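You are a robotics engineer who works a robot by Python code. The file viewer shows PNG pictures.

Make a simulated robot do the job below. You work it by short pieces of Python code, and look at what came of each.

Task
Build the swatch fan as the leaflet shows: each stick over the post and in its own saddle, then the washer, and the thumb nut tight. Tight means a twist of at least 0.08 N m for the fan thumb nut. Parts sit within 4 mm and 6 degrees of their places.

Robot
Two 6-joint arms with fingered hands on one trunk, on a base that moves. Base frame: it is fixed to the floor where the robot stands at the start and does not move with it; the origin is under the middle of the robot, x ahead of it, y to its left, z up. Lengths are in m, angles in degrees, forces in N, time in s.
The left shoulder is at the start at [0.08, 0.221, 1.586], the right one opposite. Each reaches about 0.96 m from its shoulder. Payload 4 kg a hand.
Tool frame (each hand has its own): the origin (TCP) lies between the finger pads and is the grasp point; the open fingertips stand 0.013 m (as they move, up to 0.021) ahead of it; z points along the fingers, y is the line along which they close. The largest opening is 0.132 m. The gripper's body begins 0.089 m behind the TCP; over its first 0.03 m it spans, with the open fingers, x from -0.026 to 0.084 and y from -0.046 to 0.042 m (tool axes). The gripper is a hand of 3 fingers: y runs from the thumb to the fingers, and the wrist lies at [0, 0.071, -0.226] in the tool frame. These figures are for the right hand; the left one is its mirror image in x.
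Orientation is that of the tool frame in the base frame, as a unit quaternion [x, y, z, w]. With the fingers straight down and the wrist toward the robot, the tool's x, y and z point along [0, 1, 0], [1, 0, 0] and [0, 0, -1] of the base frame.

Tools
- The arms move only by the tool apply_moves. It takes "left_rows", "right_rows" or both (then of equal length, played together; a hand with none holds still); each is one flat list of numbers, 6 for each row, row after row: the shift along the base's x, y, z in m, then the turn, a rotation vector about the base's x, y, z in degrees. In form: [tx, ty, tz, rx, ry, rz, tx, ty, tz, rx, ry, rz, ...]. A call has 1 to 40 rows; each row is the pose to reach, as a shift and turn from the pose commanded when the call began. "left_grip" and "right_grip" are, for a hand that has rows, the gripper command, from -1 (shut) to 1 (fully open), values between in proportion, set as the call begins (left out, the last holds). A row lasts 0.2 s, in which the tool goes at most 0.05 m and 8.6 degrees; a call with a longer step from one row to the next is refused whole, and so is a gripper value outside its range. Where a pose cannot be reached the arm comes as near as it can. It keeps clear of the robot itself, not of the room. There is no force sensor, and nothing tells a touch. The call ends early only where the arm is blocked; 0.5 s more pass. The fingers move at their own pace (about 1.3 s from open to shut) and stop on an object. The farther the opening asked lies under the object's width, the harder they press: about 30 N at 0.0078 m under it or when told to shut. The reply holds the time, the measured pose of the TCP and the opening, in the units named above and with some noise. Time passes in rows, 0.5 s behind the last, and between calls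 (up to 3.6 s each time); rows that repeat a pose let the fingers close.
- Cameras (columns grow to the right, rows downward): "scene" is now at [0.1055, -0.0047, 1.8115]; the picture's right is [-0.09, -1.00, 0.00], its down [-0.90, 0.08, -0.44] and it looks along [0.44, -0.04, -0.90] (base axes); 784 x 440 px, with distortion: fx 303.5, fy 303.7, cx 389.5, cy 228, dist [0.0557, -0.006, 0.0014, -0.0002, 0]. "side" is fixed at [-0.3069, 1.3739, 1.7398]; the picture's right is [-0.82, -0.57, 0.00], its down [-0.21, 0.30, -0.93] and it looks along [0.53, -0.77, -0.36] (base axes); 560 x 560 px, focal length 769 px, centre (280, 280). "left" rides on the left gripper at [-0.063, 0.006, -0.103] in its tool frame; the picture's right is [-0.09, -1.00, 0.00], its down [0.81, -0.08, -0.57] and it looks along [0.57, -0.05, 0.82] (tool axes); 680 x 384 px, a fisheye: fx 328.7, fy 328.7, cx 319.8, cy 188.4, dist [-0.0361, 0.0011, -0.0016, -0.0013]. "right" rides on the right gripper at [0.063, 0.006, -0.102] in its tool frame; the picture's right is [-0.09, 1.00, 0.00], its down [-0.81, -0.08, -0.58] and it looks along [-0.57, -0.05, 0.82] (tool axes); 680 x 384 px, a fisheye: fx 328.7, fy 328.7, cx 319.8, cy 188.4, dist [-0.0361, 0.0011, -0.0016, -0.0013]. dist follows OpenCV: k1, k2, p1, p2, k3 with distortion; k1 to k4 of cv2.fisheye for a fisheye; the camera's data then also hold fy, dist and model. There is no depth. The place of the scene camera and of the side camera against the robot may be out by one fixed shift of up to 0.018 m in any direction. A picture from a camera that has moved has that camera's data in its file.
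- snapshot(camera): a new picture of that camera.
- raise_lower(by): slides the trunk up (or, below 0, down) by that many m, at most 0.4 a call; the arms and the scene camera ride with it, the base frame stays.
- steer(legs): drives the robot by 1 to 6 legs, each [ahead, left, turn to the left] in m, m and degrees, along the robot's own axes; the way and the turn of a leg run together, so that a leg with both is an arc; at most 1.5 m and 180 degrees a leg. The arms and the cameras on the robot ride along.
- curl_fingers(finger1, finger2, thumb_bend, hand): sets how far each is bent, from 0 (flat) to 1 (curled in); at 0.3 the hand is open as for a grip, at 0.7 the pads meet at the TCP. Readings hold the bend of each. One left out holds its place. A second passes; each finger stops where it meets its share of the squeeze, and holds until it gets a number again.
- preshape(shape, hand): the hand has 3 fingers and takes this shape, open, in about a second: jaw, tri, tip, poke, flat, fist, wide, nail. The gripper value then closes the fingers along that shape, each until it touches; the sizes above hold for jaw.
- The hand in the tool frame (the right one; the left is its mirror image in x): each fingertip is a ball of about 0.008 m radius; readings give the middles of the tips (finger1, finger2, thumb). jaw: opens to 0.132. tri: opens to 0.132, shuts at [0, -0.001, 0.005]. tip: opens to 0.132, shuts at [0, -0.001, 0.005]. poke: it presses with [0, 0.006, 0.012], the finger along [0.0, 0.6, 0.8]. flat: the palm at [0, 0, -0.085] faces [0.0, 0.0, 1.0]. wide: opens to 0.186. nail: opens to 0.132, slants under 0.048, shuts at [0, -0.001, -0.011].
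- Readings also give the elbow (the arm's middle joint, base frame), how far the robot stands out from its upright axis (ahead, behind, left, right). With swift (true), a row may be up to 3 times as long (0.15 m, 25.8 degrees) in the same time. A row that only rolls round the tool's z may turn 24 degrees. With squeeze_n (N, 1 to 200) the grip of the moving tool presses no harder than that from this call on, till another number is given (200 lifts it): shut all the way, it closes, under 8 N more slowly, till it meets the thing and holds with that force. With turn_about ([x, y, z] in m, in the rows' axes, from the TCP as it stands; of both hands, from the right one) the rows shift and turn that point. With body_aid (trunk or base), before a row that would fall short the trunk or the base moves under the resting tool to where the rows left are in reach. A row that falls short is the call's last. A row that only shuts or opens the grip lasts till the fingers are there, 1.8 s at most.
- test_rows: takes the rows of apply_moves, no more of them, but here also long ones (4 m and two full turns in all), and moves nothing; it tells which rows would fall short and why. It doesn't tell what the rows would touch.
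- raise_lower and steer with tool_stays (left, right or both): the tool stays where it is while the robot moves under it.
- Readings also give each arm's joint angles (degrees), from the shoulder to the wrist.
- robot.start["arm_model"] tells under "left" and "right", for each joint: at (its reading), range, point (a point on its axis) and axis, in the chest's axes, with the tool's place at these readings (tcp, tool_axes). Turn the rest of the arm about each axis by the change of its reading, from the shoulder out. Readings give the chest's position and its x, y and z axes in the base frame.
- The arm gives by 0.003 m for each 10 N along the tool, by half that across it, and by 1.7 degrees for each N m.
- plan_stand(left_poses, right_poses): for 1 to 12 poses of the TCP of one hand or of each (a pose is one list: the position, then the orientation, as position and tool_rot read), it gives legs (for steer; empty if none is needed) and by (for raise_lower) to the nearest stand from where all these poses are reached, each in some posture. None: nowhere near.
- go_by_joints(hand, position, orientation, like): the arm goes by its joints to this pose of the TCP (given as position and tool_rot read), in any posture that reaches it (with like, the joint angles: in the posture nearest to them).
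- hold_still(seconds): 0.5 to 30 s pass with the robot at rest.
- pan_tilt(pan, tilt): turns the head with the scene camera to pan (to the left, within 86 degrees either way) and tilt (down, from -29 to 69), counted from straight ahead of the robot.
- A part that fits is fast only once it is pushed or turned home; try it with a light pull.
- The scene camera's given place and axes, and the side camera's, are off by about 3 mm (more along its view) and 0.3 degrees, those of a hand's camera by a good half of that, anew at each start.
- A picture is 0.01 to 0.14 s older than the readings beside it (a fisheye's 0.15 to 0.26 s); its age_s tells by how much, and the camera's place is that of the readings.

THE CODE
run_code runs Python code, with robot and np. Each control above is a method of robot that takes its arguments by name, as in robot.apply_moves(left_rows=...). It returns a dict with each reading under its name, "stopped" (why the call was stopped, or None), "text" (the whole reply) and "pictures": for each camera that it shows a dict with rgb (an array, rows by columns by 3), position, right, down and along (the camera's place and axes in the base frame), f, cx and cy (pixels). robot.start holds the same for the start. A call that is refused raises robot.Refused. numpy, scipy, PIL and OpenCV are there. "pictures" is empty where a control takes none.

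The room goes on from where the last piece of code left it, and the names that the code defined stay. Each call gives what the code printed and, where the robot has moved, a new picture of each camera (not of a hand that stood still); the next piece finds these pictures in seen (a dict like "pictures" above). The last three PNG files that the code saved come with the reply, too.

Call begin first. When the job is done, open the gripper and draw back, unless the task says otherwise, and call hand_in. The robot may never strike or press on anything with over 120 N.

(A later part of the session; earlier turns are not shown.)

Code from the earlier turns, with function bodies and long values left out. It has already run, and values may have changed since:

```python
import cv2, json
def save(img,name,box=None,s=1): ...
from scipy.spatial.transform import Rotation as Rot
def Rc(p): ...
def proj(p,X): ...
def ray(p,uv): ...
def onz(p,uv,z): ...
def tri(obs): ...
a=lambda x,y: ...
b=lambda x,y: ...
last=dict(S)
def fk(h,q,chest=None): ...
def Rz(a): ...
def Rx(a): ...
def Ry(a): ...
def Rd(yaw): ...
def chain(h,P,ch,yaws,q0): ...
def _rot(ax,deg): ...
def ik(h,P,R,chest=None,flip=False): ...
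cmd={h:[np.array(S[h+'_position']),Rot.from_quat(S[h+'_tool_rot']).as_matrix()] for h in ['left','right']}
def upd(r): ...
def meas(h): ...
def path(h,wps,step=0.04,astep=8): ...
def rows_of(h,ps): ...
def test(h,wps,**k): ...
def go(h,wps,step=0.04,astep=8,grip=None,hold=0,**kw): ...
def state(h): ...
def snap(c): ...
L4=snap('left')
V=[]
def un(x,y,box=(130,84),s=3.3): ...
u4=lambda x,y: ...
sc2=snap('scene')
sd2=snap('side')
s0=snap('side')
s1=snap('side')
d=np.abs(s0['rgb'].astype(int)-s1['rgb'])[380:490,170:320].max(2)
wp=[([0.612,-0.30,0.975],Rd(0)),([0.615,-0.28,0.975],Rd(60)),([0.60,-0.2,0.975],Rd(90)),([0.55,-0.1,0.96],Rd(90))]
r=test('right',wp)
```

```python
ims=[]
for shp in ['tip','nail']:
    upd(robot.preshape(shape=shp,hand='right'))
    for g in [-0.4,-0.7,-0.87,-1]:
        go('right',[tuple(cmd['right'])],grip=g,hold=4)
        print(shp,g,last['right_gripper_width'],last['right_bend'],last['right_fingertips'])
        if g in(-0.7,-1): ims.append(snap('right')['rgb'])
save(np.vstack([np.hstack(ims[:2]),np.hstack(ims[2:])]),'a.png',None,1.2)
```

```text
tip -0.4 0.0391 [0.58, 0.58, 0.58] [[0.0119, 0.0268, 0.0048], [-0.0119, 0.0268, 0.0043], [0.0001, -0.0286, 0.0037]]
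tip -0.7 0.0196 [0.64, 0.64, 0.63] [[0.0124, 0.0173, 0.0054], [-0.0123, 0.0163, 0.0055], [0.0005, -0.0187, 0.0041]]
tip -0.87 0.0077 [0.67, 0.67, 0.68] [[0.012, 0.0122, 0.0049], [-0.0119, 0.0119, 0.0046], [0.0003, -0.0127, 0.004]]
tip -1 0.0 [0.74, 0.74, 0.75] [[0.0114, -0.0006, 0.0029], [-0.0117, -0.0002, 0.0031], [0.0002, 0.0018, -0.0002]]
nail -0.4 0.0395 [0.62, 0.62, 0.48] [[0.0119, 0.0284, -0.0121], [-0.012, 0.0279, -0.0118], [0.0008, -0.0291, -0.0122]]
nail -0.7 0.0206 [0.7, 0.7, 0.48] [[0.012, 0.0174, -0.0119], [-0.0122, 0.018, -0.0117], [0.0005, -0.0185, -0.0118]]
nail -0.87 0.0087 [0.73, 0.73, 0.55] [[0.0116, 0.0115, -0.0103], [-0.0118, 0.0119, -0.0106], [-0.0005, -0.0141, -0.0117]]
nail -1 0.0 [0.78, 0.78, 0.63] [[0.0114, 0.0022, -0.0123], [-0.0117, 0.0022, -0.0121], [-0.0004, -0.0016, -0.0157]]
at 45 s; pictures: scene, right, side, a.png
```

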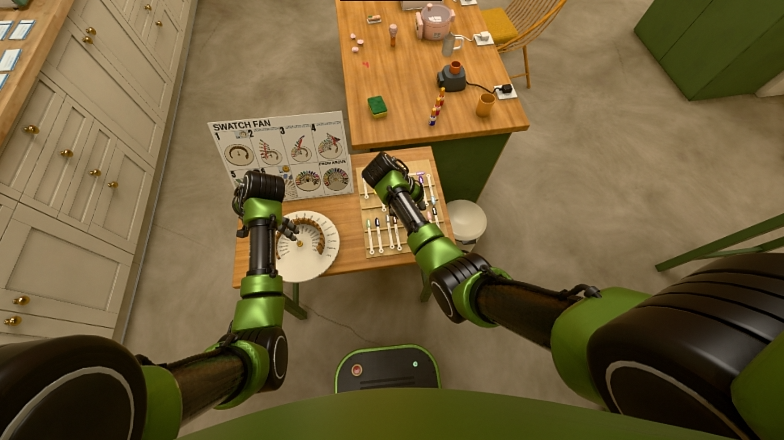

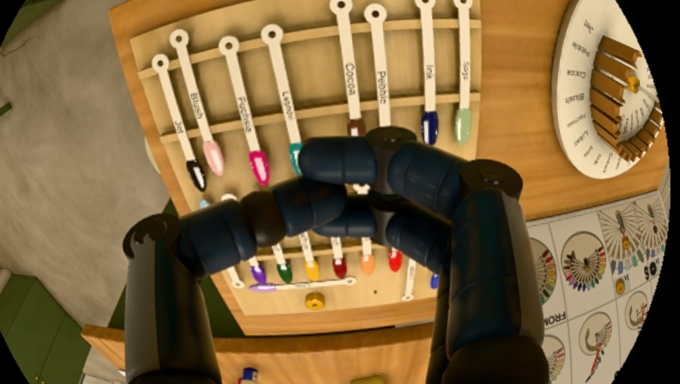

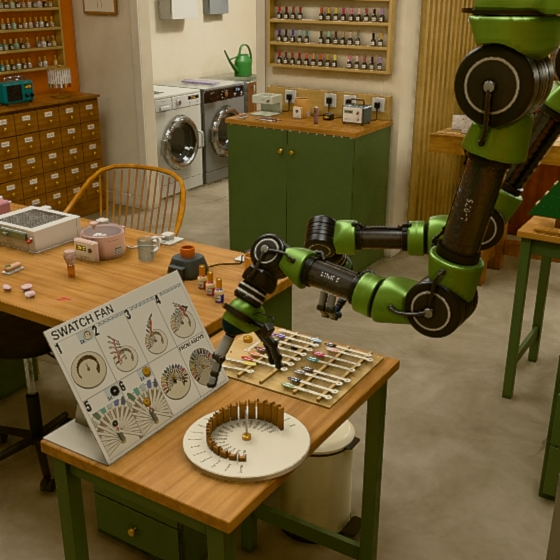

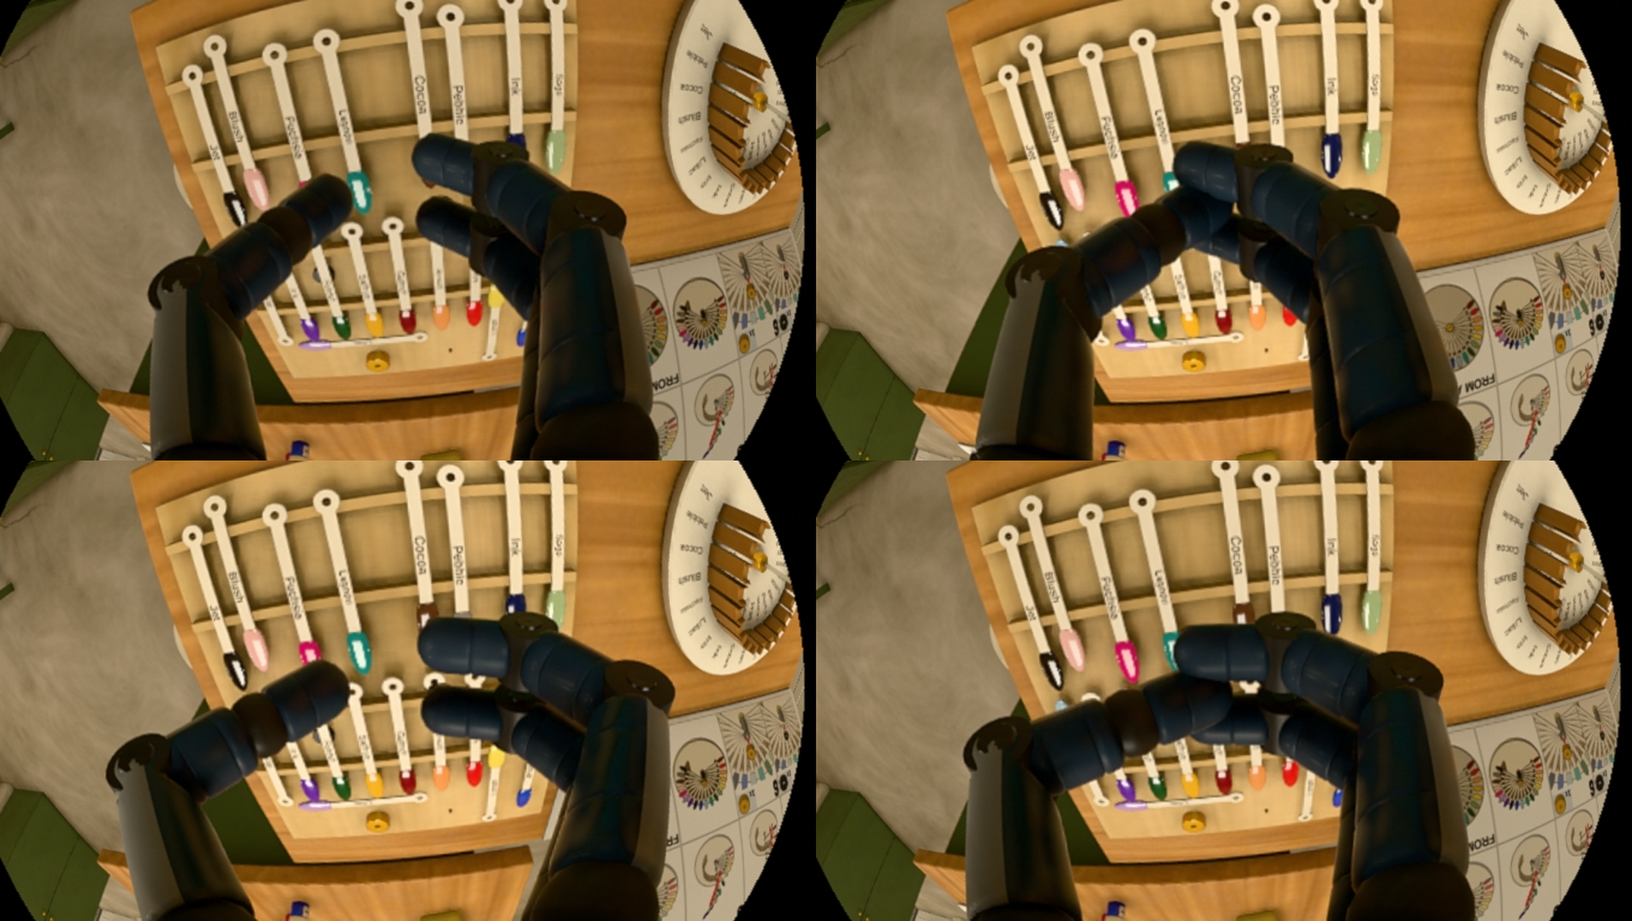

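```python
go('right',[([0.55,0.0,1.0],Rd(100))],grip=-0.75,hold=2)
# left camera looking along -y at the right fingertips
Rl=Rx(-35)@Rd(-175)
for yaw in (-150,-160,-140):
  for t in (20,30,40):
    Rl=Rz(yaw+90)@Ry(-t)@Rd(-90); print(yaw,t,ik('left',[0.53,0.12,1.0],Rl))
```

```text
-150 20 (array([ -11.2634,   -3.8156,    0.    ,  100.4439,  -15.9202,  -55.5193, -127.2669]), np.float64(44.733105168127906))
-150 30 (array([  -6.6746,   -7.1873,    0.    ,  101.0693,   -6.0769,  -45.9316, -129.8769]), np.float64(42.123119589342934))
-150 40 (array([  -1.9945,   -9.6934,    0.    ,   99.6833,    7.491 ,  -36.4552, -136.6625]), np.float64(35.337527993746505))
-160 20 (array([  -8.422 ,   -3.2061,    0.    ,   99.802 ,   -5.3629,  -53.104 , -142.7024]), np.float64(29.29764667731422))
-160 30 (array([  -3.2198,   -5.5307,    0.    ,   99.4217,    7.8991,  -46.1471, -148.5601]), np.float64(23.439863418722382))
-160 40 (array([   1.8611,   -7.0125,    0.    ,   97.1227,   24.4195,  -40.4332, -158.1109]), np.float64(13.889055617698773))
-140 20 (array([ -14.192 ,   -3.8057,    0.    ,  100.4381,  -25.0589,  -60.0561, -113.0534]), np.float64(46.56193261866649))
-140 30 (array([ -10.5607,   -8.0601,    0.    ,  101.9189,  -19.5246,  -49.0218, -111.5113]), np.float64(45.08111844917002))
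-140 40 (array([  -6.7141,  -11.47  ,    0.    ,  101.3066,  -12.459 ,  -36.9603, -111.9261]), np.float64(45.69338047117462))
at 48 s; pictures: scene, right, side
```

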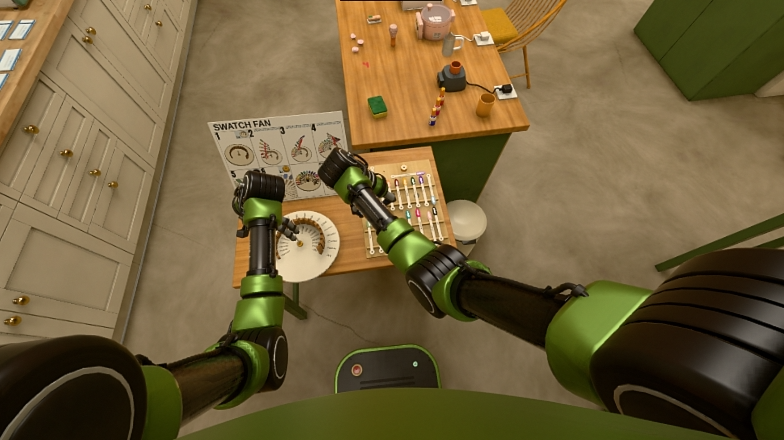

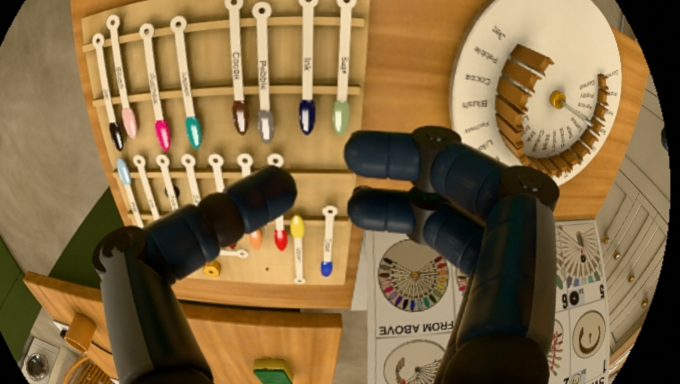

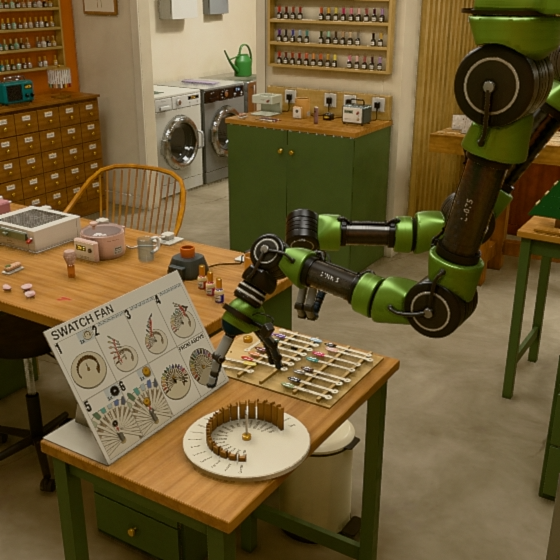

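```python
print(ik('right',[0.56,0.0,1.02],Rd(178)))
go('right',[([0.56,0.0,1.02],Rd(178))]); state('right')
go('left',[([0.53,0.2,1.01],Rz(-70)@Ry(-40)@Rd(-90)),([0.535,0.085,1.01],Rz(-70)@Ry(-40)@Rd(-90))],hold=1); state('left')
p=snap('left'); save(p['rgb'][::-1,::-1],'a.png',None,2.2)
```

```text
(array([ -28.5598,   13.1601,    0.    ,   85.6852,  -21.1334,  -64.7683, -146.2747]), np.float64(25.725348707879704))
right P [ 0.5603 -0.0012  1.0225] dP [ 0.3 -1.2  2.5] dR [-0.2416  0.0853  0.0552] w 0.0169 q [-28.6, 12.7, 0.0, 87.2, -21.1, -65.6, -146.6]
left P [0.5339 0.0848 1.0133] dP [-1.1 -0.2  3.3] dR [ 0.0935  0.0998 -0.0065] w 0.1318 q [-4.1, -6.9, 0.0, 99.6, 16.7, -40.7, -148.3]
at 54 s; pictures: scene, right, left, side, a.png
```

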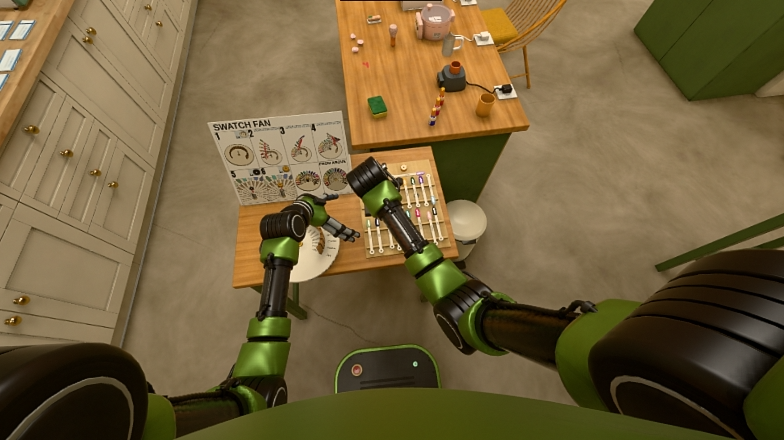

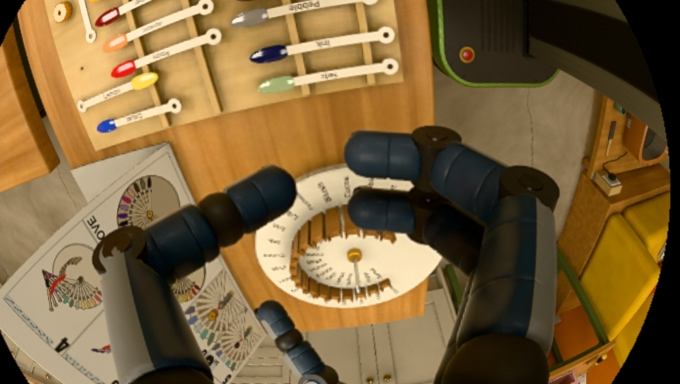

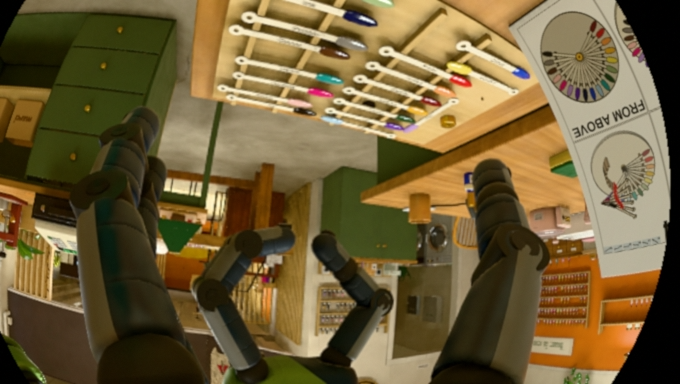

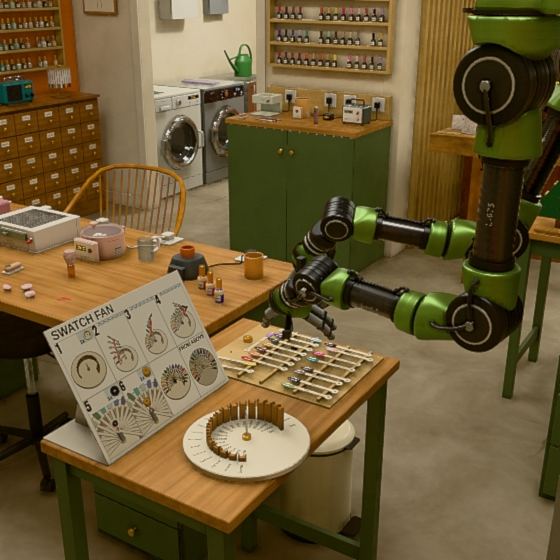

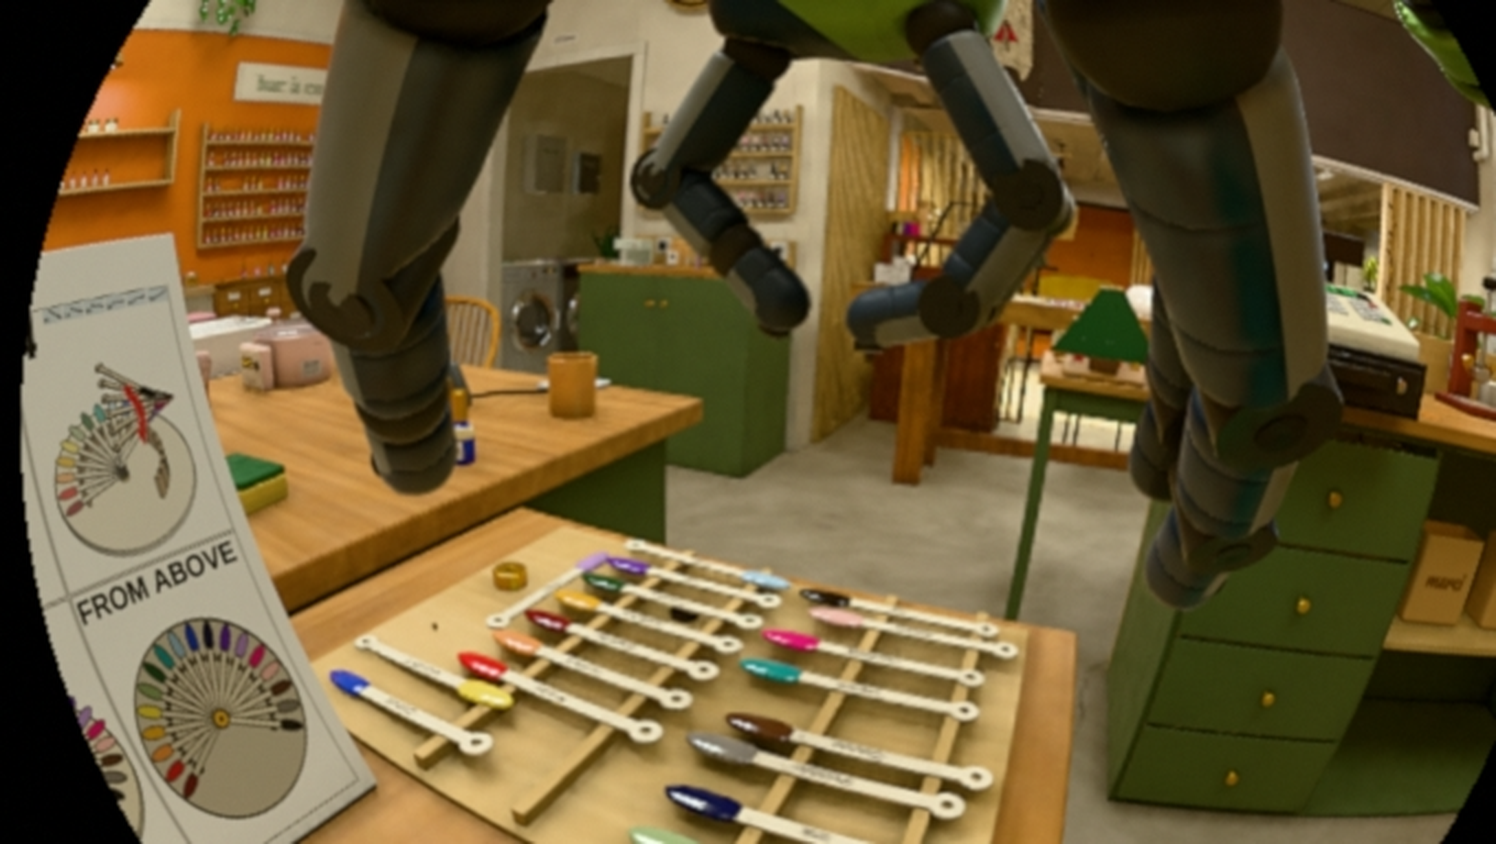

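```python
go('right',[([0.56,0.025,1.0],Rd(178))],hold=1)
ims=[]
for shp,g in [('nail',-0.65),('nail',-0.87),('tip',-0.75),('jaw',-0.75)]:
    if last['right_shape']!=shp:
        go('right',[([0.56,0.0,1.0],Rd(178))]); upd(robot.preshape(shape=shp,hand='right'))
    go('right',[([0.56,0.02,1.0],Rd(178))],grip=g,hold=6)
    p=snap('left'); Pm,Rm=meas('right'); im=np.ascontiguousarray(p['rgb'])
    uv=proj(p,np.array(last['right_fingertips'])@Rm.T+Pm)
    big=cv2.resize(im[150:290,190:410],None,fx=4,fy=4,interpolation=cv2.INTER_CUBIC)
    big=(255*(big/255.)**0.6).astype(np.uint8)
    for u,v in uv: cv2.circle(big,(int((u-190+.5)*4),int((v-150+.5)*4)),3,(255,0,0),-1)
    ims.append(big[::-1,::-1]); print(shp,last['right_fingertips'])
save(np.vstack([np.hstack(ims[:2]),np.hstack(ims[2:])]),'a.png')
```

```text
nail [[0.0119, 0.0189, -0.0105], [-0.0122, 0.0184, -0.011], [0.0, -0.021, -0.0118]]
nail [[0.0124, 0.0118, -0.011], [-0.0116, 0.0112, -0.011], [0.0005, -0.0128, -0.0117]]
tip [[0.0114, 0.0185, 0.0042], [-0.0127, 0.0183, 0.0044], [0.0001, -0.0157, 0.0032]]
jaw [[0.0119, 0.0173, 0.0036], [-0.0122, 0.0167, 0.0034], [0.0, -0.0164, 0.0017]]
at 66 s; pictures: scene, right, side, a.png
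```

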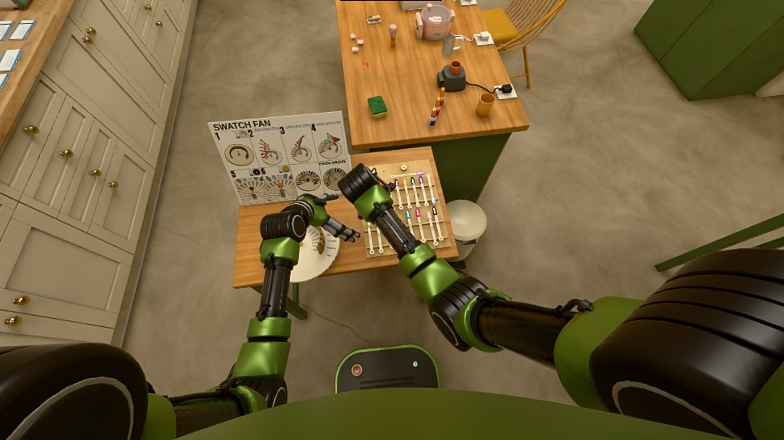

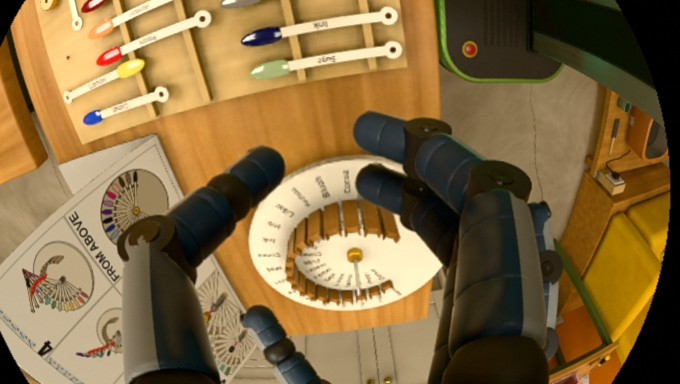

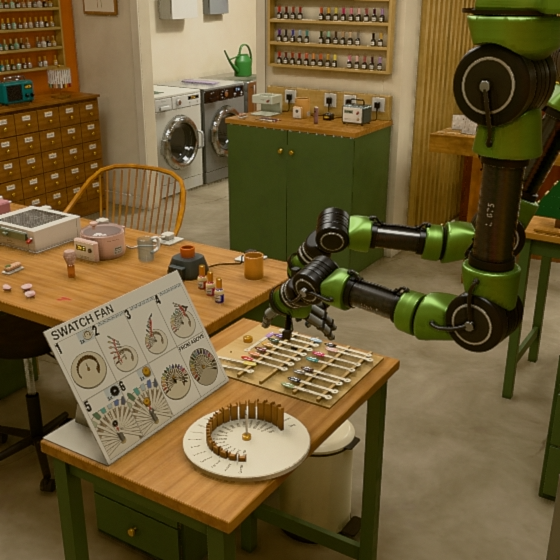

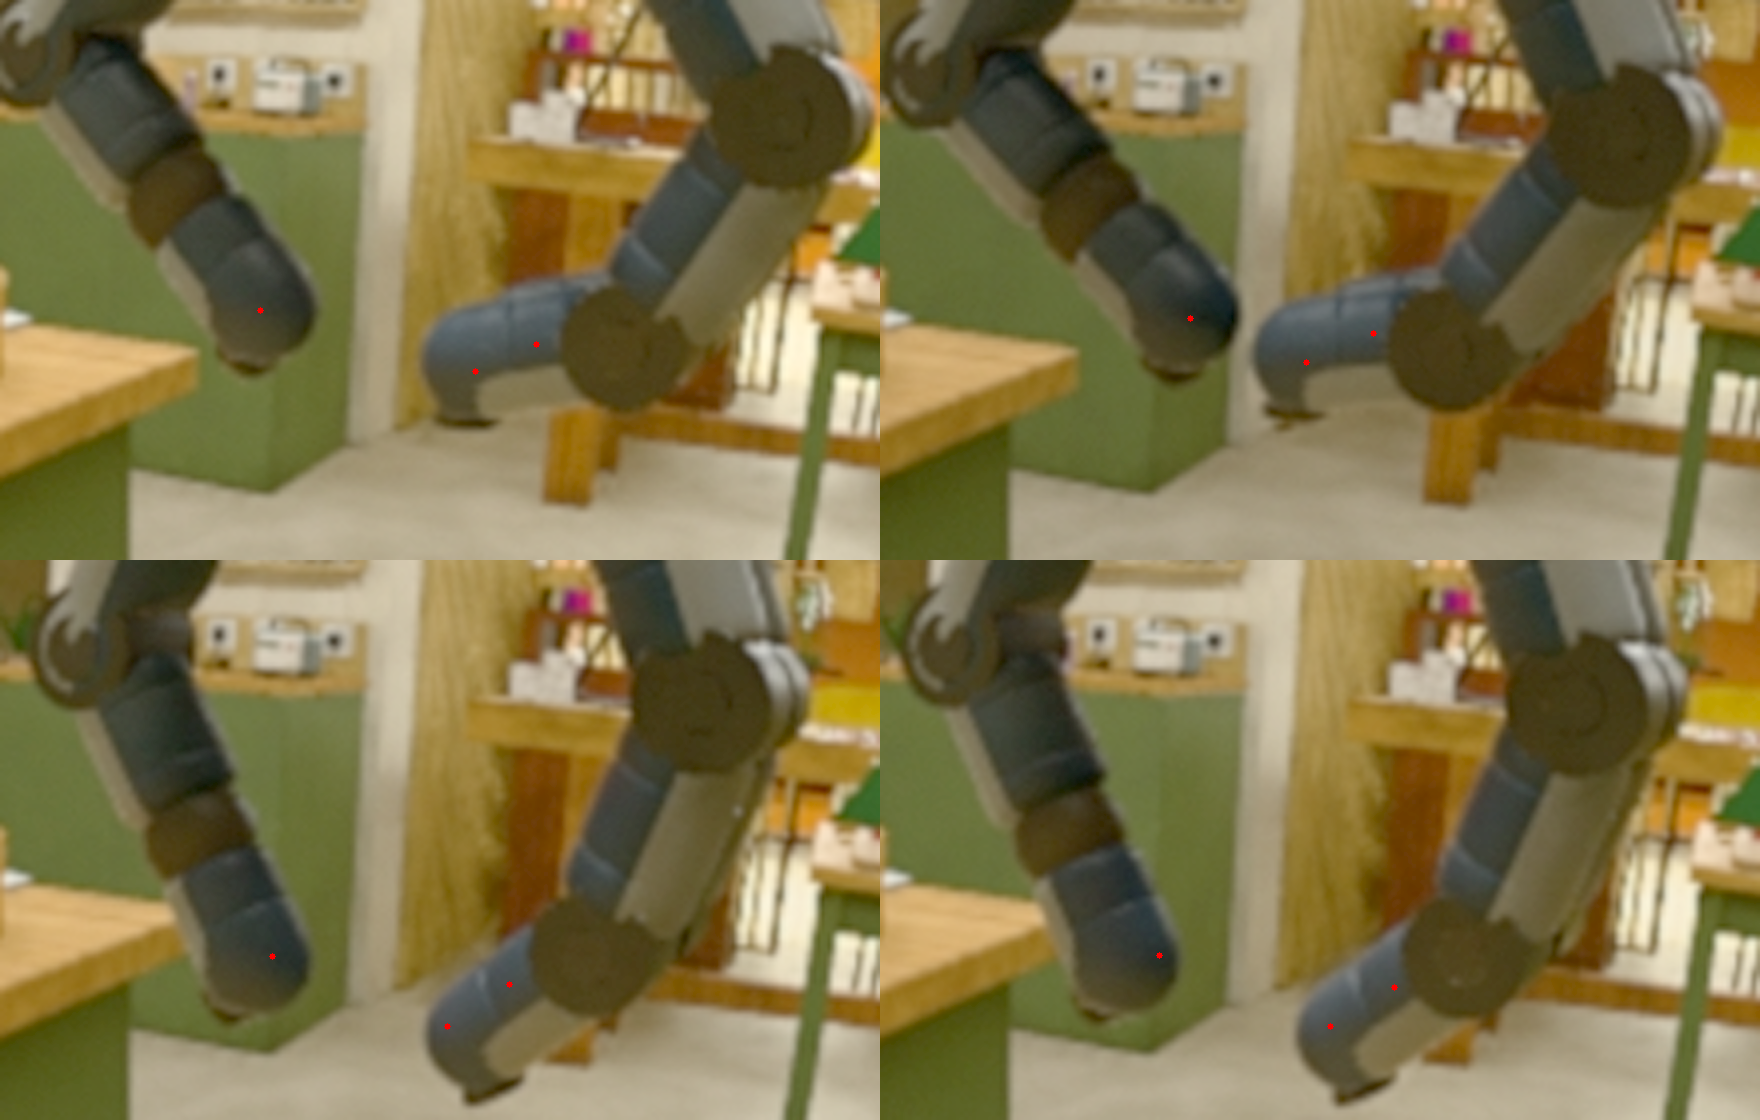

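```python
go('left',[([0.53,0.25,1.01],Rz(-70)@Ry(-40)@Rd(-90)),([0.5,0.40,1.0],Rd(-100))])
go('right',[([0.56,-0.05,0.99],Rd(130))],grip=1,hold=2)
A=[]
for i in range(10):
    r=upd(robot.hold_still(seconds=0.5)); p=snap('right'); Pm,Rm=meas('right')
    A.append(np.r_[(Pm-cmd['right'][0])*1000,np.degrees(Rot.from_matrix(Rm@cmd['right'][1].T).as_rotvec()),Rm.T@(p['position']-Pm)*1000,np.degrees(Rot.from_matrix(Rm.T@Rc(p).T).as_rotvec()),r['time_s'],r['chest position']])
A=np.array(A); print(A); print(A.mean(0)); print(A.std(0))
```

```text
[[  -1.2      -0.3       2.4      -0.1859    0.1761    0.0934   63.8403    4.9392 -103.6201  -26.6329  -29.1086   92.0562   69.6       0.0025    0.0008
     1.5853]
 [  -1.2      -0.2       2.5      -0.1859    0.1761    0.0934   63.9043    4.8627 -103.5197  -26.6421  -29.1107   92.034    70.1       0.0024    0.0008
     1.5853]
 [  -1.3      -0.3       2.4      -0.1859    0.1761    0.0934   63.8403    4.9392 -103.6201  -26.6384  -29.1033   92.0365   70.6       0.0025    0.0008
     1.5853]
 [  -1.3      -0.3       2.4      -0.1859    0.1761    0.0934   63.8403    4.9392 -103.6201  -26.6368  -29.1      92.0343   71.2       0.0025    0.0008
     1.5853]
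 [  -1.2      -0.3       2.4      -0.1859    0.1761    0.0934   63.8403    4.9392 -103.6201  -26.6406  -29.101    92.0296   71.7       0.0025    0.0008
     1.5853]
 [  -1.2      -0.3       2.4      -0.1859    0.1761    0.0934   63.9168    5.0036 -103.6198  -26.6382  -29.103    92.0287   72.2       0.0025    0.0008
     1.5853]
 [  -1.2      -0.3       2.4      -0.1859    0.1761    0.0934   63.8403    4.9392 -103.6201  -26.6418  -29.1024   92.0293   72.7       0.0025    0.0008
     1.5853]
 [  -1.2      -0.3       2.4      -0.1859    0.1761    0.0934   63.8403    4.9392 -103.6201  -26.6406  -29.101    92.0296   73.2       0.0025    0.0008
     1.5853]
 [  -1.2      -0.3       2.4      -0.1859    0.1761    0.0934   63.8403    4.9392 -103.6201  -26.6406  -29.101    92.0296   73.7       0.0025    0.0008
     1.5853]
 [  -1.3      -0.3       2.4      -0.1859    0.1761    0.0934   63.8403    4.9392 -103.6201  -26.6377  -29.1017   92.0306   74.2       0.0025    0.0008
     1.5853]]
[  -1.23     -0.29      2.41     -0.1859    0.1761    0.0934   63.8544    4.938  -103.61    -26.639   -29.1033   92.0338   71.92      0.0025    0.0008
    1.5853]
[0.0458 0.03   0.03   0.     0.     0.     0.0282 0.0316 0.0301 0.0026 0.0034 0.0079 1.473  0.     0.     0.    ]
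at 74 s; pictures: scene, right, left, side
```

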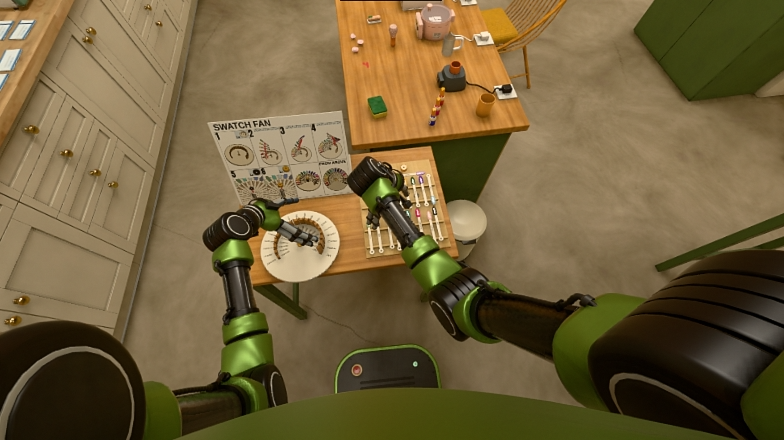

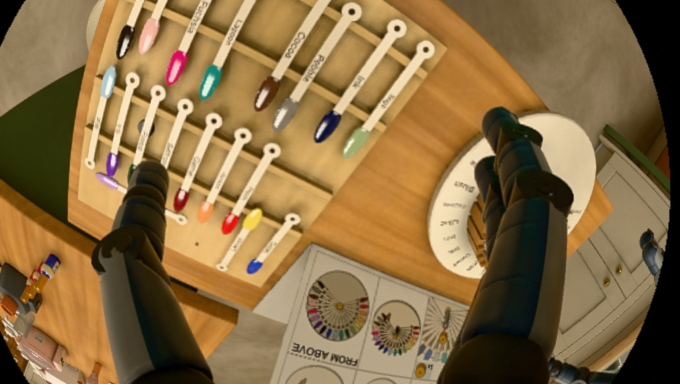

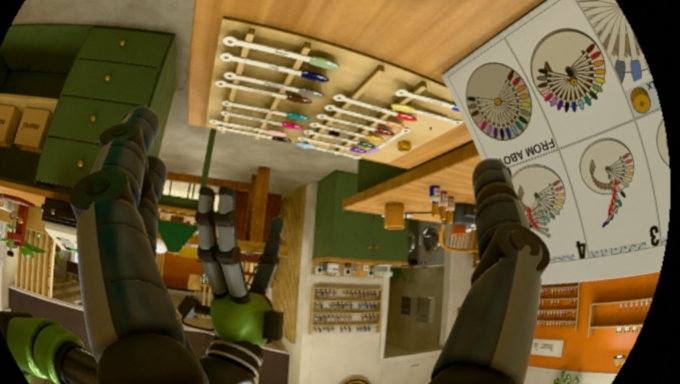

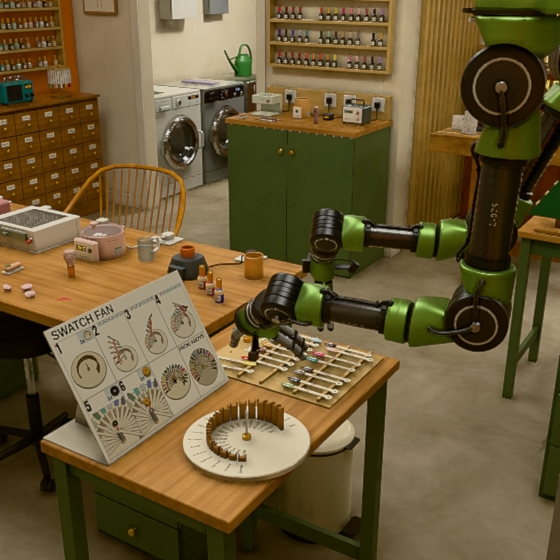

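```python
state('left'); print(cmd['left'][0]); print(r['text'])
for P,R in [([0.53,0.25,1.01],Rz(-70)@Ry(-40)@Rd(-90)),([0.5,0.40,1.0],Rd(-100))]: print(ik('left',P,R))
```

```text
left P [0.531  0.2027 1.013 ] dP [  31.  -197.3   13. ] dR [-26.9169 -31.6047 -56.9852] w 0.1318 q [15.7, -5.4, 0.0, 98.3, 34.9, -49.8, -172.6]
[0.5 0.4 1. ]
time_s: 74.2
left_position: [0.531, 0.2027, 1.013]
left_tool_rot: [0.773, -0.536, 0.277, 0.197]
left_gripper_width: 0.1318
left_shape: jaw
left_bend: [0.3, 0.3, 0.3]
left_fingertips: [[-0.0112, 0.0741, 0.0045], [0.0117, 0.0748, 0.0048], [-0.0005, -0.0755, 0.0044]]
left_joint angles: [15.7, -5.4, 0.0, 98.3, 34.9, -49.8, -172.6]
left_elbow: [0.0836, 0.2216, 1.2121]
right_position: [0.5587, -0.0503, 0.9924]
right_tool_rot: [-0.343, 0.94, -0.001, -0.002]
right_gripper_width: 0.1314
right_shape: jaw
right_bend: [0.3, 0.3, 0.3]
right_fingertips: [[0.0123, 0.074, 0.0049], [-0.0117, 0.0741, 0.0053], [-0.0002, -0.0749, 0.0028]]
right_joint angles: [-27.4, 16.4, 0.0, 77.0, -39.1, -84.6, -102.0]
right_elbow: [0.2059, -0.1537, 1.2366]
trunk travel left (down, up): [-0.838, 0.002]
robot x, y, heading: [-0.0006, 0.0002, -0.1]
stands out: [0.622, 0.29, 0.377, 0.316]
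chest position: [0.0025, 0.0008, 1.5853]
chest axes: [[1.0, 0.0, -0.0021], [0.0, 1.0, -0.0006], [0.0021, 0.0006, 1.0]]
head pan, tilt: [-5.0, 63.8]
(array([ 22.8819,  -2.6199,   0.    ,  94.3028,  40.791 , -53.2876, 178.7476]), np.float64(-6.747603282616581))
(array([  15.0173,    6.3833,    0.    ,   91.0868,  -36.2248,  -80.3682, -114.3615]), np.float64(34.63184533885749))
at 74 s; pictures: none, as the robot has not moved
```

```python
class Short(Exception): pass
def resync(h):
    r=upd(robot.apply_moves(**{h+'_rows':[0.0]*6})); P,R=meas(h); cmd[h]=[P,R]; return r
def go(h,wps,step=0.04,astep=8,grip=None,hold=0,check=True,tol=0.008,**kw):
    ps=path(h,wps,step,astep); ps+= [ps[-1]]*hold
    if check and len(ps)<=40:
        t=robot.test_rows(**{h+'_rows':rows_of(h,ps)})['text']
        if 'every row is in reach' not in t: raise Short(t)
    while ps:
        ch,ps=ps[:40],ps[40:]
        args={h+'_rows':rows_of(h,ch)}; args.update(kw)
        if grip is not None: args[h+'_grip']=float(grip)
        r=upd(robot.apply_moves(**args)); cmd[h]=[ch[-1][0].copy(),ch[-1][1].copy()]
        P,R=meas(h)
        if r.get('stopped') or np.linalg.norm(P-cmd[h][0])>tol or np.degrees(Rot.from_matrix(R@cmd[h][1].T).magnitude())>2:
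            raise Short('did not arrive: '+r['text'][:400]+str(P-cmd[h][0]))
    return r
r=resync('left'); print(r['text'][:300])
go('left',[([0.52,0.25,1.01],Rz(-40)@Ry(-25)@Rd(-90)),([0.5,0.36,1.0],Rd(-100))]); state('left')
```

```text
time_s: 74.5
left_position: [0.531, 0.2027, 1.013]
left_tool_rot: [0.773, -0.536, 0.277, 0.197]
left_gripper_width: 0.1318
left_shape: jaw
left_bend: [0.3, 0.3, 0.3]
left_fingertips: [[-0.0112, 0.0741, 0.0045], [0.0117, 0.0748, 0.0048], [-0.0005, -0.0755, 0.0044]]
left_joint angles: [15.6, -5.4, 0.0
left P [0.4992 0.3603 0.9991] dP [-0.8  0.3 -0.9] dR [ 0.1341  0.2183 -0.2125] w 0.1318 q [9.6, 4.4, 0.0, 93.9, -37.6, -84.0, -110.5]
at 77 s; pictures: scene, left, side
```

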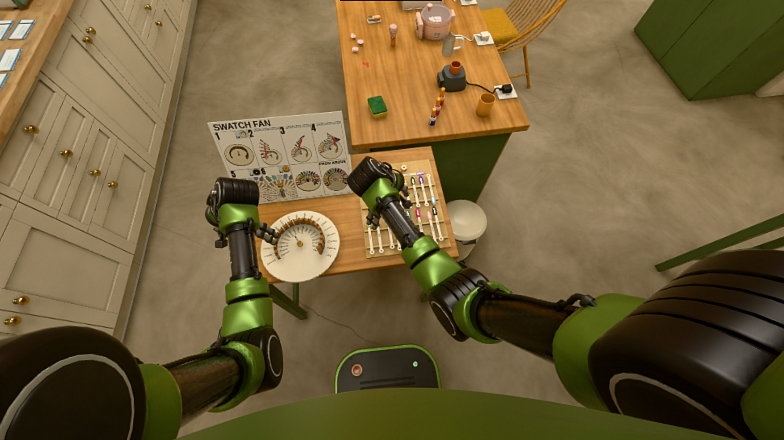

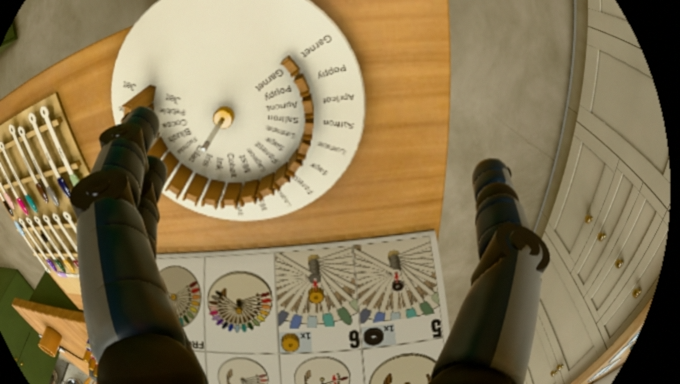

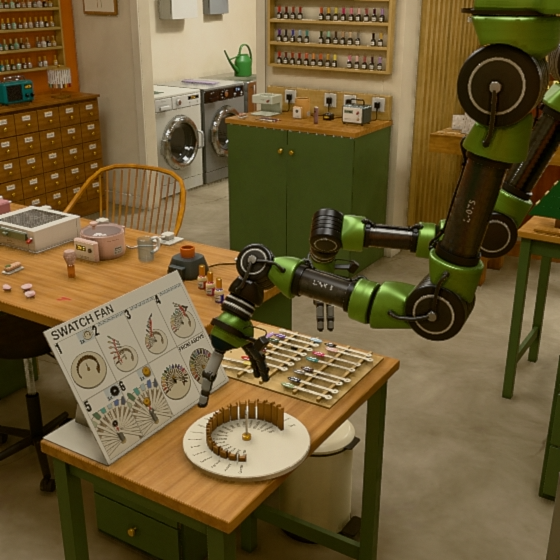

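```python
post=np.array([0.544,0.263])
TH=[117-13.5*i for i in range(18)]
picks={'far':([0.70,-0.02],90),'farR':([0.71,-0.19],90),'near':([0.55,0.02],90),'nearR':([0.56,-0.21],90),'cob':([0.77,0.02],90),'lem':([0.79,-0.01],270),'mist':([0.74,-0.22],270),'lilac':([0.80,-0.13],0),'nut':([0.84,-0.12],140)}
for xb,yb in [(0.11,0.19),(0.11,0.15)]:
  print(xb,yb)
  for dz in [0,-0.04]:
    ch=np.array([xb+0.003,yb,1.585+dz])
    for zz in (0,1):
      print(' dz',dz,zz,[int(ik('right',[*(post+0.05*np.array([np.cos(np.radians(t)),np.sin(np.radians(t))])),(0.84+0.0025*i) if zz==0 else 0.90],Rd(t+90),ch)[1]) for i,t in enumerate(TH)])
  for dz in [0,-0.05,-0.1,-0.15,-0.2]:
    ch=np.array([xb+0.003,yb,1.585+dz])
    print(' dz',dz,{k:int(ik('right',[*v[0],0.825],Rd(v[1]),ch)[1]) for k,v in picks.items()})
```

```text
0.11 0.19
 dz 0 0 [30, 50, 47, 41, 34, 23, -50, -51, -51, -51, -51, -51, -50, 16, 11, 9, 10, 14]
 dz 0 1 [23, 41, 56, 51, 44, 38, 32, 27, 23, 20, 16, 12, 8, 5, 3, 4, 6, 11]
 dz -0.04 0 [25, 43, 56, 53, 46, 39, 33, 28, 23, 19, 14, 9, 5, 1, 0, 0, 3, 7]
 dz -0.04 1 [20, 37, 51, 45, 38, 31, 25, 19, 14, 9, 4, 0, -2, -4, -5, -3, 0, 4]
 dz 0 {'far': -52, 'farR': -53, 'near': 30, 'nearR': 52, 'cob': -57, 'lem': -58, 'mist': -58, 'lilac': -65, 'nut': -58}
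 dz -0.05 {'far': 30, 'farR': 21, 'near': 23, 'nearR': 45, 'cob': -54, 'lem': -55, 'mist': -55, 'lilac': -62, 'nut': -54}
 dz -0.1 {'far': 28, 'farR': 41, 'near': 16, 'nearR': 38, 'cob': -51, 'lem': -52, 'mist': -52, 'lilac': -59, 'nut': -51}
 dz -0.15 {'far': 21, 'farR': 33, 'near': 9, 'nearR': 31, 'cob': 29, 'lem': 23, 'mist': 13, 'lilac': -56, 'nut': 28}
 dz -0.2 {'far': 14, 'farR': 27, 'near': 3, 'nearR': 25, 'cob': 19, 'lem': 25, 'mist': 14, 'lilac': -54, 'nut': 37}
0.11 0.15
 dz 0 0 [37, 43, 35, 24, -50, -51, -52, -53, -53, -53, -53, -53, -52, -51, -50, 14, 14, 18]
 dz 0 1 [28, 46, 53, 49, 42, 33, 21, -50, -51, -51, -51, -51, -50, 13, 8, 8, 10, 14]
 dz -0.04 0 [30, 49, 51, 45, 38, 29, 13, -50, -51, -51, -51, -50, 14, 7, 4, 4, 6, 11]
 dz -0.04 1 [24, 41, 51, 45, 38, 32, 27, 22, 17, 14, 9, 5, 1, 0, -1, 0, 3, 8]
 dz 0 {'far': -52, 'farR': -52, 'near': 28, 'nearR': 48, 'cob': -58, 'lem': -58, 'mist': -57, 'lilac': -64, 'nut': -58}
 dz -0.05 {'far': 24, 'farR': 26, 'near': 20, 'nearR': 41, 'cob': -55, 'lem': -55, 'mist': -54, 'lilac': -61, 'nut': -54}
 dz -0.1 {'far': 26, 'farR': 38, 'near': 12, 'nearR': 34, 'cob': -52, 'lem': -52, 'mist': -51, 'lilac': -59, 'nut': -51}
 dz -0.15 {'far': 18, 'farR': 30, 'near': 6, 'nearR': 27, 'cob': 23, 'lem': 25, 'mist': 23, 'lilac': -56, 'nut': 29}
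 dz -0.2 {'far': 12, 'farR': 23, 'near': 0, 'nearR': 21, 'cob': 19, 'lem': 28, 'mist': 13, 'lilac': -54, 'nut': 41}
at 77 s; pictures: none, as the robot has not moved
```

```python
go('right',[([0.50,-0.2,0.99],Rd(115))])
def rebase(fn,**k):
    before={h:meas(h) for h in cmd}
    r=upd(fn(**k))
    for h in cmd:
        P,R=meas(h); P0,R0_=before[h]; dR=R@R0_.T
        cmd[h]=[P+(cmd[h][0]-P0), dR@cmd[h][1]]
    return r
r=rebase(robot.steer,legs=[[0.11,0.19,0]]); print(r['text'])
r=rebase(robot.raise_lower,by=-0.03); print(r['text'])
```

```text
time_s: 80.4
left_position: [0.6114, 0.5564, 0.9979]
left_tool_rot: [0.996, -0.089, -0.002, 0.002]
left_gripper_width: 0.1318
left_shape: jaw
left_bend: [0.3, 0.3, 0.3]
left_fingertips: [[-0.0112, 0.0741, 0.0045], [0.0117, 0.0748, 0.0048], [-0.0005, -0.0755, 0.0044]]
left_joint angles: [9.3, 4.2, 0.0, 94.3, -37.7, -84.3, -110.4]
left_elbow: [0.2569, 0.4245, 1.2145]
right_position: [0.6097, -0.0044, 0.9927]
right_tool_rot: [-0.218, 0.976, -0.001, -0.001]
right_gripper_width: 0.1314
right_shape: jaw
right_bend: [0.3, 0.3, 0.3]
right_fingertips: [[0.0123, 0.074, 0.0049], [-0.0117, 0.0741, 0.0053], [-0.0002, -0.0749, 0.0028]]
right_joint angles: [-11.9, 1.8, 0.0, 95.8, -38.5, -87.4, -104.9]
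right_elbow: [0.2385, -0.0224, 1.2119]
trunk travel left (down, up): [-0.838, 0.002]
robot x, y, heading: [0.1101, 0.1915, -0.1]
stands out: [0.545, 0.29, 0.45, 0.296]
chest position: [0.1174, 0.2017, 1.5862]
chest axes: [[1.0, 0.0015, -0.0048], [-0.0015, 1.0, -0.0062], [0.0048, 0.0062, 1.0]]
head pan, tilt: [-5.0, 63.8]
time_s: 81.7
left_position: [0.6093, 0.5522, 0.969]
left_tool_rot: [0.996, -0.089, -0.001, -0.001]
left_gripper_width: 0.1318
left_shape: jaw
left_bend: [0.3, 0.3, 0.3]
left_fingertips: [[-0.0112, 0.0741, 0.0045], [0.0117, 0.0748, 0.0048], [-0.0005, -0.0755, 0.0044]]
left_joint angles: [9.5, 4.5, 0.0, 93.7, -37.6, -84.0, -110.5]
left_elbow: [0.2543, 0.4247, 1.1856]
right_position: [0.6095, -0.0068, 0.9632]
right_tool_rot: [-0.219, 0.976, 0.003, 0.0]
right_gripper_width: 0.1314
right_shape: jaw
right_bend: [0.3, 0.3, 0.3]
right_fingertips: [[0.0123, 0.074, 0.0049], [-0.0117, 0.0741, 0.0053], [-0.0002, -0.0749, 0.0028]]
right_joint angles: [-12.1, 2.1, 0.0, 95.4, -38.6, -87.5, -104.7]
right_elbow: [0.2382, -0.0175, 1.1833]
trunk travel left (down, up): [-0.808, 0.032]
robot x, y, heading: [0.1101, 0.1914, -0.1]
stands out: [0.544, 0.29, 0.446, 0.305]
chest position: [0.1138, 0.1923, 1.5551]
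chest axes: [[1.0, 0.0014, -0.0019], [-0.0014, 1.0, -0.0004], [0.0019, 0.0004, 1.0]]
head pan, tilt: [-5.0, 63.8]
at 82 s; pictures: scene, right, left, side
```

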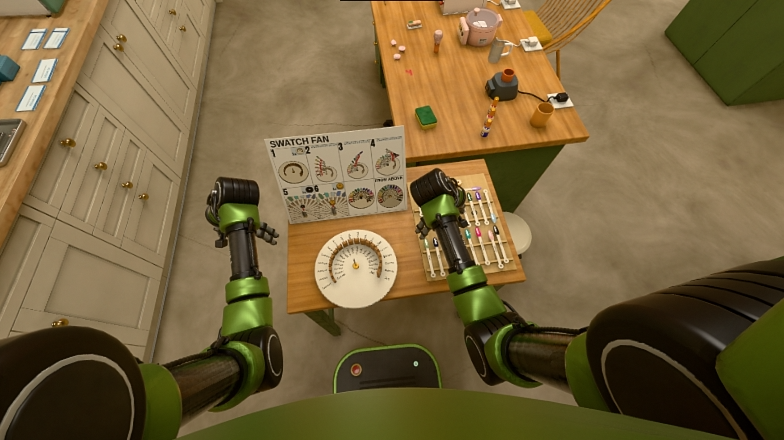

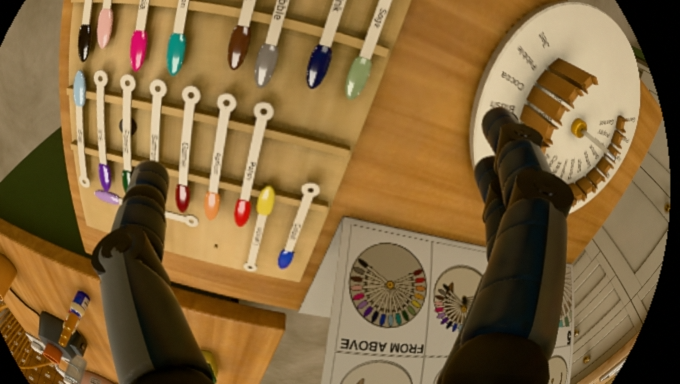

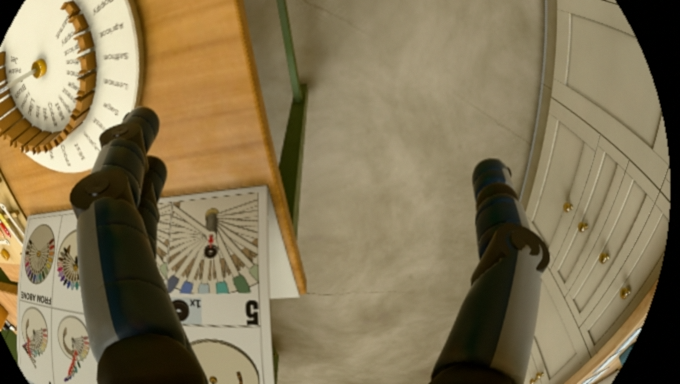

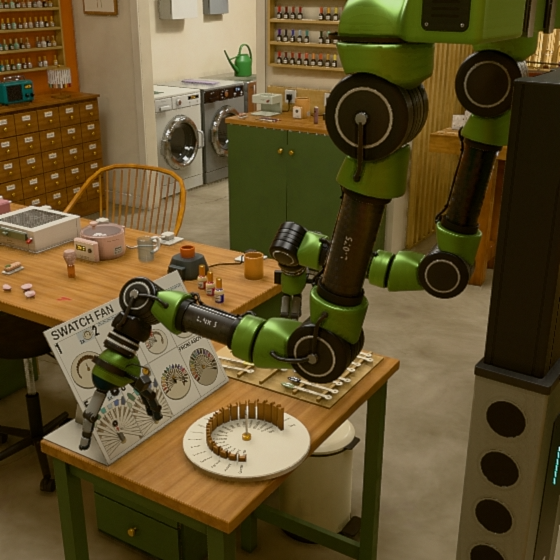

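```python
def look(h,wait=0.8):
    upd(robot.hold_still(seconds=wait)); p=dict(snap(h)); p['meas']=meas(h); p['cmd']=(cmd[h][0].copy(),cmd[h][1].copy()); p['q']=last[h+'_joint angles']; p['hand']=h
    p['chest']=(last['chest position'],last['chest axes']); p['tips']=np.array(last[h+'_fingertips']); return p
def tilt(yaw,t=0,r=0): return Rd(yaw)@Ry(t)@Rx(r)
CAL=[]
poses=[([0.55,-0.15,0.92],90,0,0),([0.55,-0.03,0.89],90,0,0),([0.60,-0.08,0.89],130,0,0),([0.60,-0.12,0.90],160,0,0),([0.58,-0.10,0.91],70,0,0),
([0.58,-0.1,0.90],100,20,0),([0.55,-0.1,0.91],100,-20,0),([0.68,-0.15,0.90],95,0,0),([0.68,-0.03,0.90],95,0,0),([0.68,-0.08,0.91],140,0,0),([0.66,-0.08,0.92],110,0,-20),([0.72,-0.1,0.93],100,15,0),
([0.56,0.1,0.97],140,0,0),([0.54,0.27,0.96],200,0,0),([0.54,0.27,0.95],170,0,0),([0.55,0.27,0.95],130,0,0),([0.56,0.26,0.95],90,0,0),([0.56,0.25,0.95],130,15,0),([0.52,0.26,0.95],130,-20,0)]
for P,y,t,r_ in poses:
    try: go('right',[(P,tilt(y,t,r_))])
    except Short as e:
        print('skip',P,y,str(e)[:150]); 
        if 'did not' in str(e): break
        continue
    p=look('right'); CAL.append(p); Pm,Rm=p['meas']; Pc,Rk=p['cmd']
    print(len(CAL)-1,(Pm-Pc)*1000,Rm.T@(p['position']-Pm)*1000,Rk.T@(p['position']-Pc)*1000,np.degrees(Rot.from_matrix(Rk.T@Rc(p).T).as_rotvec()))
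ims=[p['rgb'][::2,::2] for p in CAL]; ims+= [ims[0]*0]*(20-len(ims))
save(np.vstack([np.hstack(ims[i*4:i*4+4]) for i in range(5)]),'a.png')
```

```text
0 [-2.  -2.   2.3] [  62.5103    5.9    -102.4508] [  64.1    3.9 -105. ] [-26.3084 -28.9431  92.0555]
1 [-3.  -2.1  1.2] [  62.5211    4.7    -103.3267] [  64.9    2.6 -104.9] [-26.2272 -29.0318  92.0763]
2 [-2.3 -3.3  0.8] [  61.877     7.073  -104.1085] [  65.6514    5.6132 -105.    ] [-26.6144 -28.8655  92.0097]
3 [-1.2 -1.8  1.4] [  64.1999    7.3194 -102.4486] [  66.2576    7.4903 -103.9   ] [-26.6026 -29.0471  92.0574]
4 [-2.9 -2.2 -0.2] [  61.5916    5.6241 -103.4243] [  63.6673    1.8352 -103.2   ] [-26.795  -28.8811  92.02  ]
5 [-2.5 -1.8  0.1] [  64.2759    5.6674 -104.4535] [  66.7245    3.9875 -103.7348] [-26.5789 -28.8432  92.1563]
6 [-1.8 -2.5  1.2] [  64.3526    5.8535 -102.7035] [  65.9958    4.0414 -104.5788] [-26.4611 -29.2173  92.0291]
7 [-2.2 -0.4  0.7] [  63.9477    4.7815 -103.2932] [  66.2046    3.9853 -104.    ] [-26.7075 -28.9887  92.0647]
8 [-2.  -0.4  0. ] [  63.1965    5.3177 -103.691 ] [  65.2557    4.5046 -103.7   ] [-26.7298 -28.9718  92.0003]
9 [-2.7 -1.7  0.3] [  64.2905    4.8209 -103.9709] [  67.2902    5.6742 -104.3   ] [-26.5804 -29.0477  92.4872]
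10 [-2.9 -1.5 -0.3] [  62.351     4.6269 -103.5337] [  65.2824    3.6511 -103.599 ] [-26.6377 -28.8106  92.3278]
11 [-1.5 -2.5  0.3] [  63.9195    6.8539 -103.1803] [  65.6988    3.9456 -103.1093] [-26.6415 -28.7848  91.9484]
12 [-4.6 -3.2 -0.4] [  61.5062    5.6726 -103.2516] [  66.68      6.9694 -103.    ] [-26.6586 -29.0898  92.3787]
13 [-2.2 -2.   0.2] [  63.4475    7.1435 -103.4377] [  64.732     8.9813 -103.6   ] [-26.7916 -28.8305  92.0846]
14 [-2.4 -1.6  0.8] [  62.3678    5.1011 -103.1435] [  64.4618    6.8098 -103.9   ] [-26.7799 -29.0115  92.2313]
15 [-1.2 -3.   2. ] [  62.2639    6.531  -101.6304] [  65.1672    4.9457 -103.6   ] [-26.6662 -29.043   92.2199]
16 [-1.6 -0.7  0.3] [  60.9963    5.4605 -102.5954] [  62.9    2.8 -102.8] [-27.0645 -28.5198  90.9537]
17 [-1.7 -3.4 -0.8] [  62.9729    7.4196 -102.4156] [  66.6004    3.6766 -100.5901] [-27.1398 -28.5823  90.886 ]
18 [-0.4 -2.2  0.3] [  63.2185    6.5355 -103.6489] [  64.9189    3.2476 -104.5061] [-27.0222 -28.5623  91.0607]
at 132 s; pictures: scene, right, side, a.png
```

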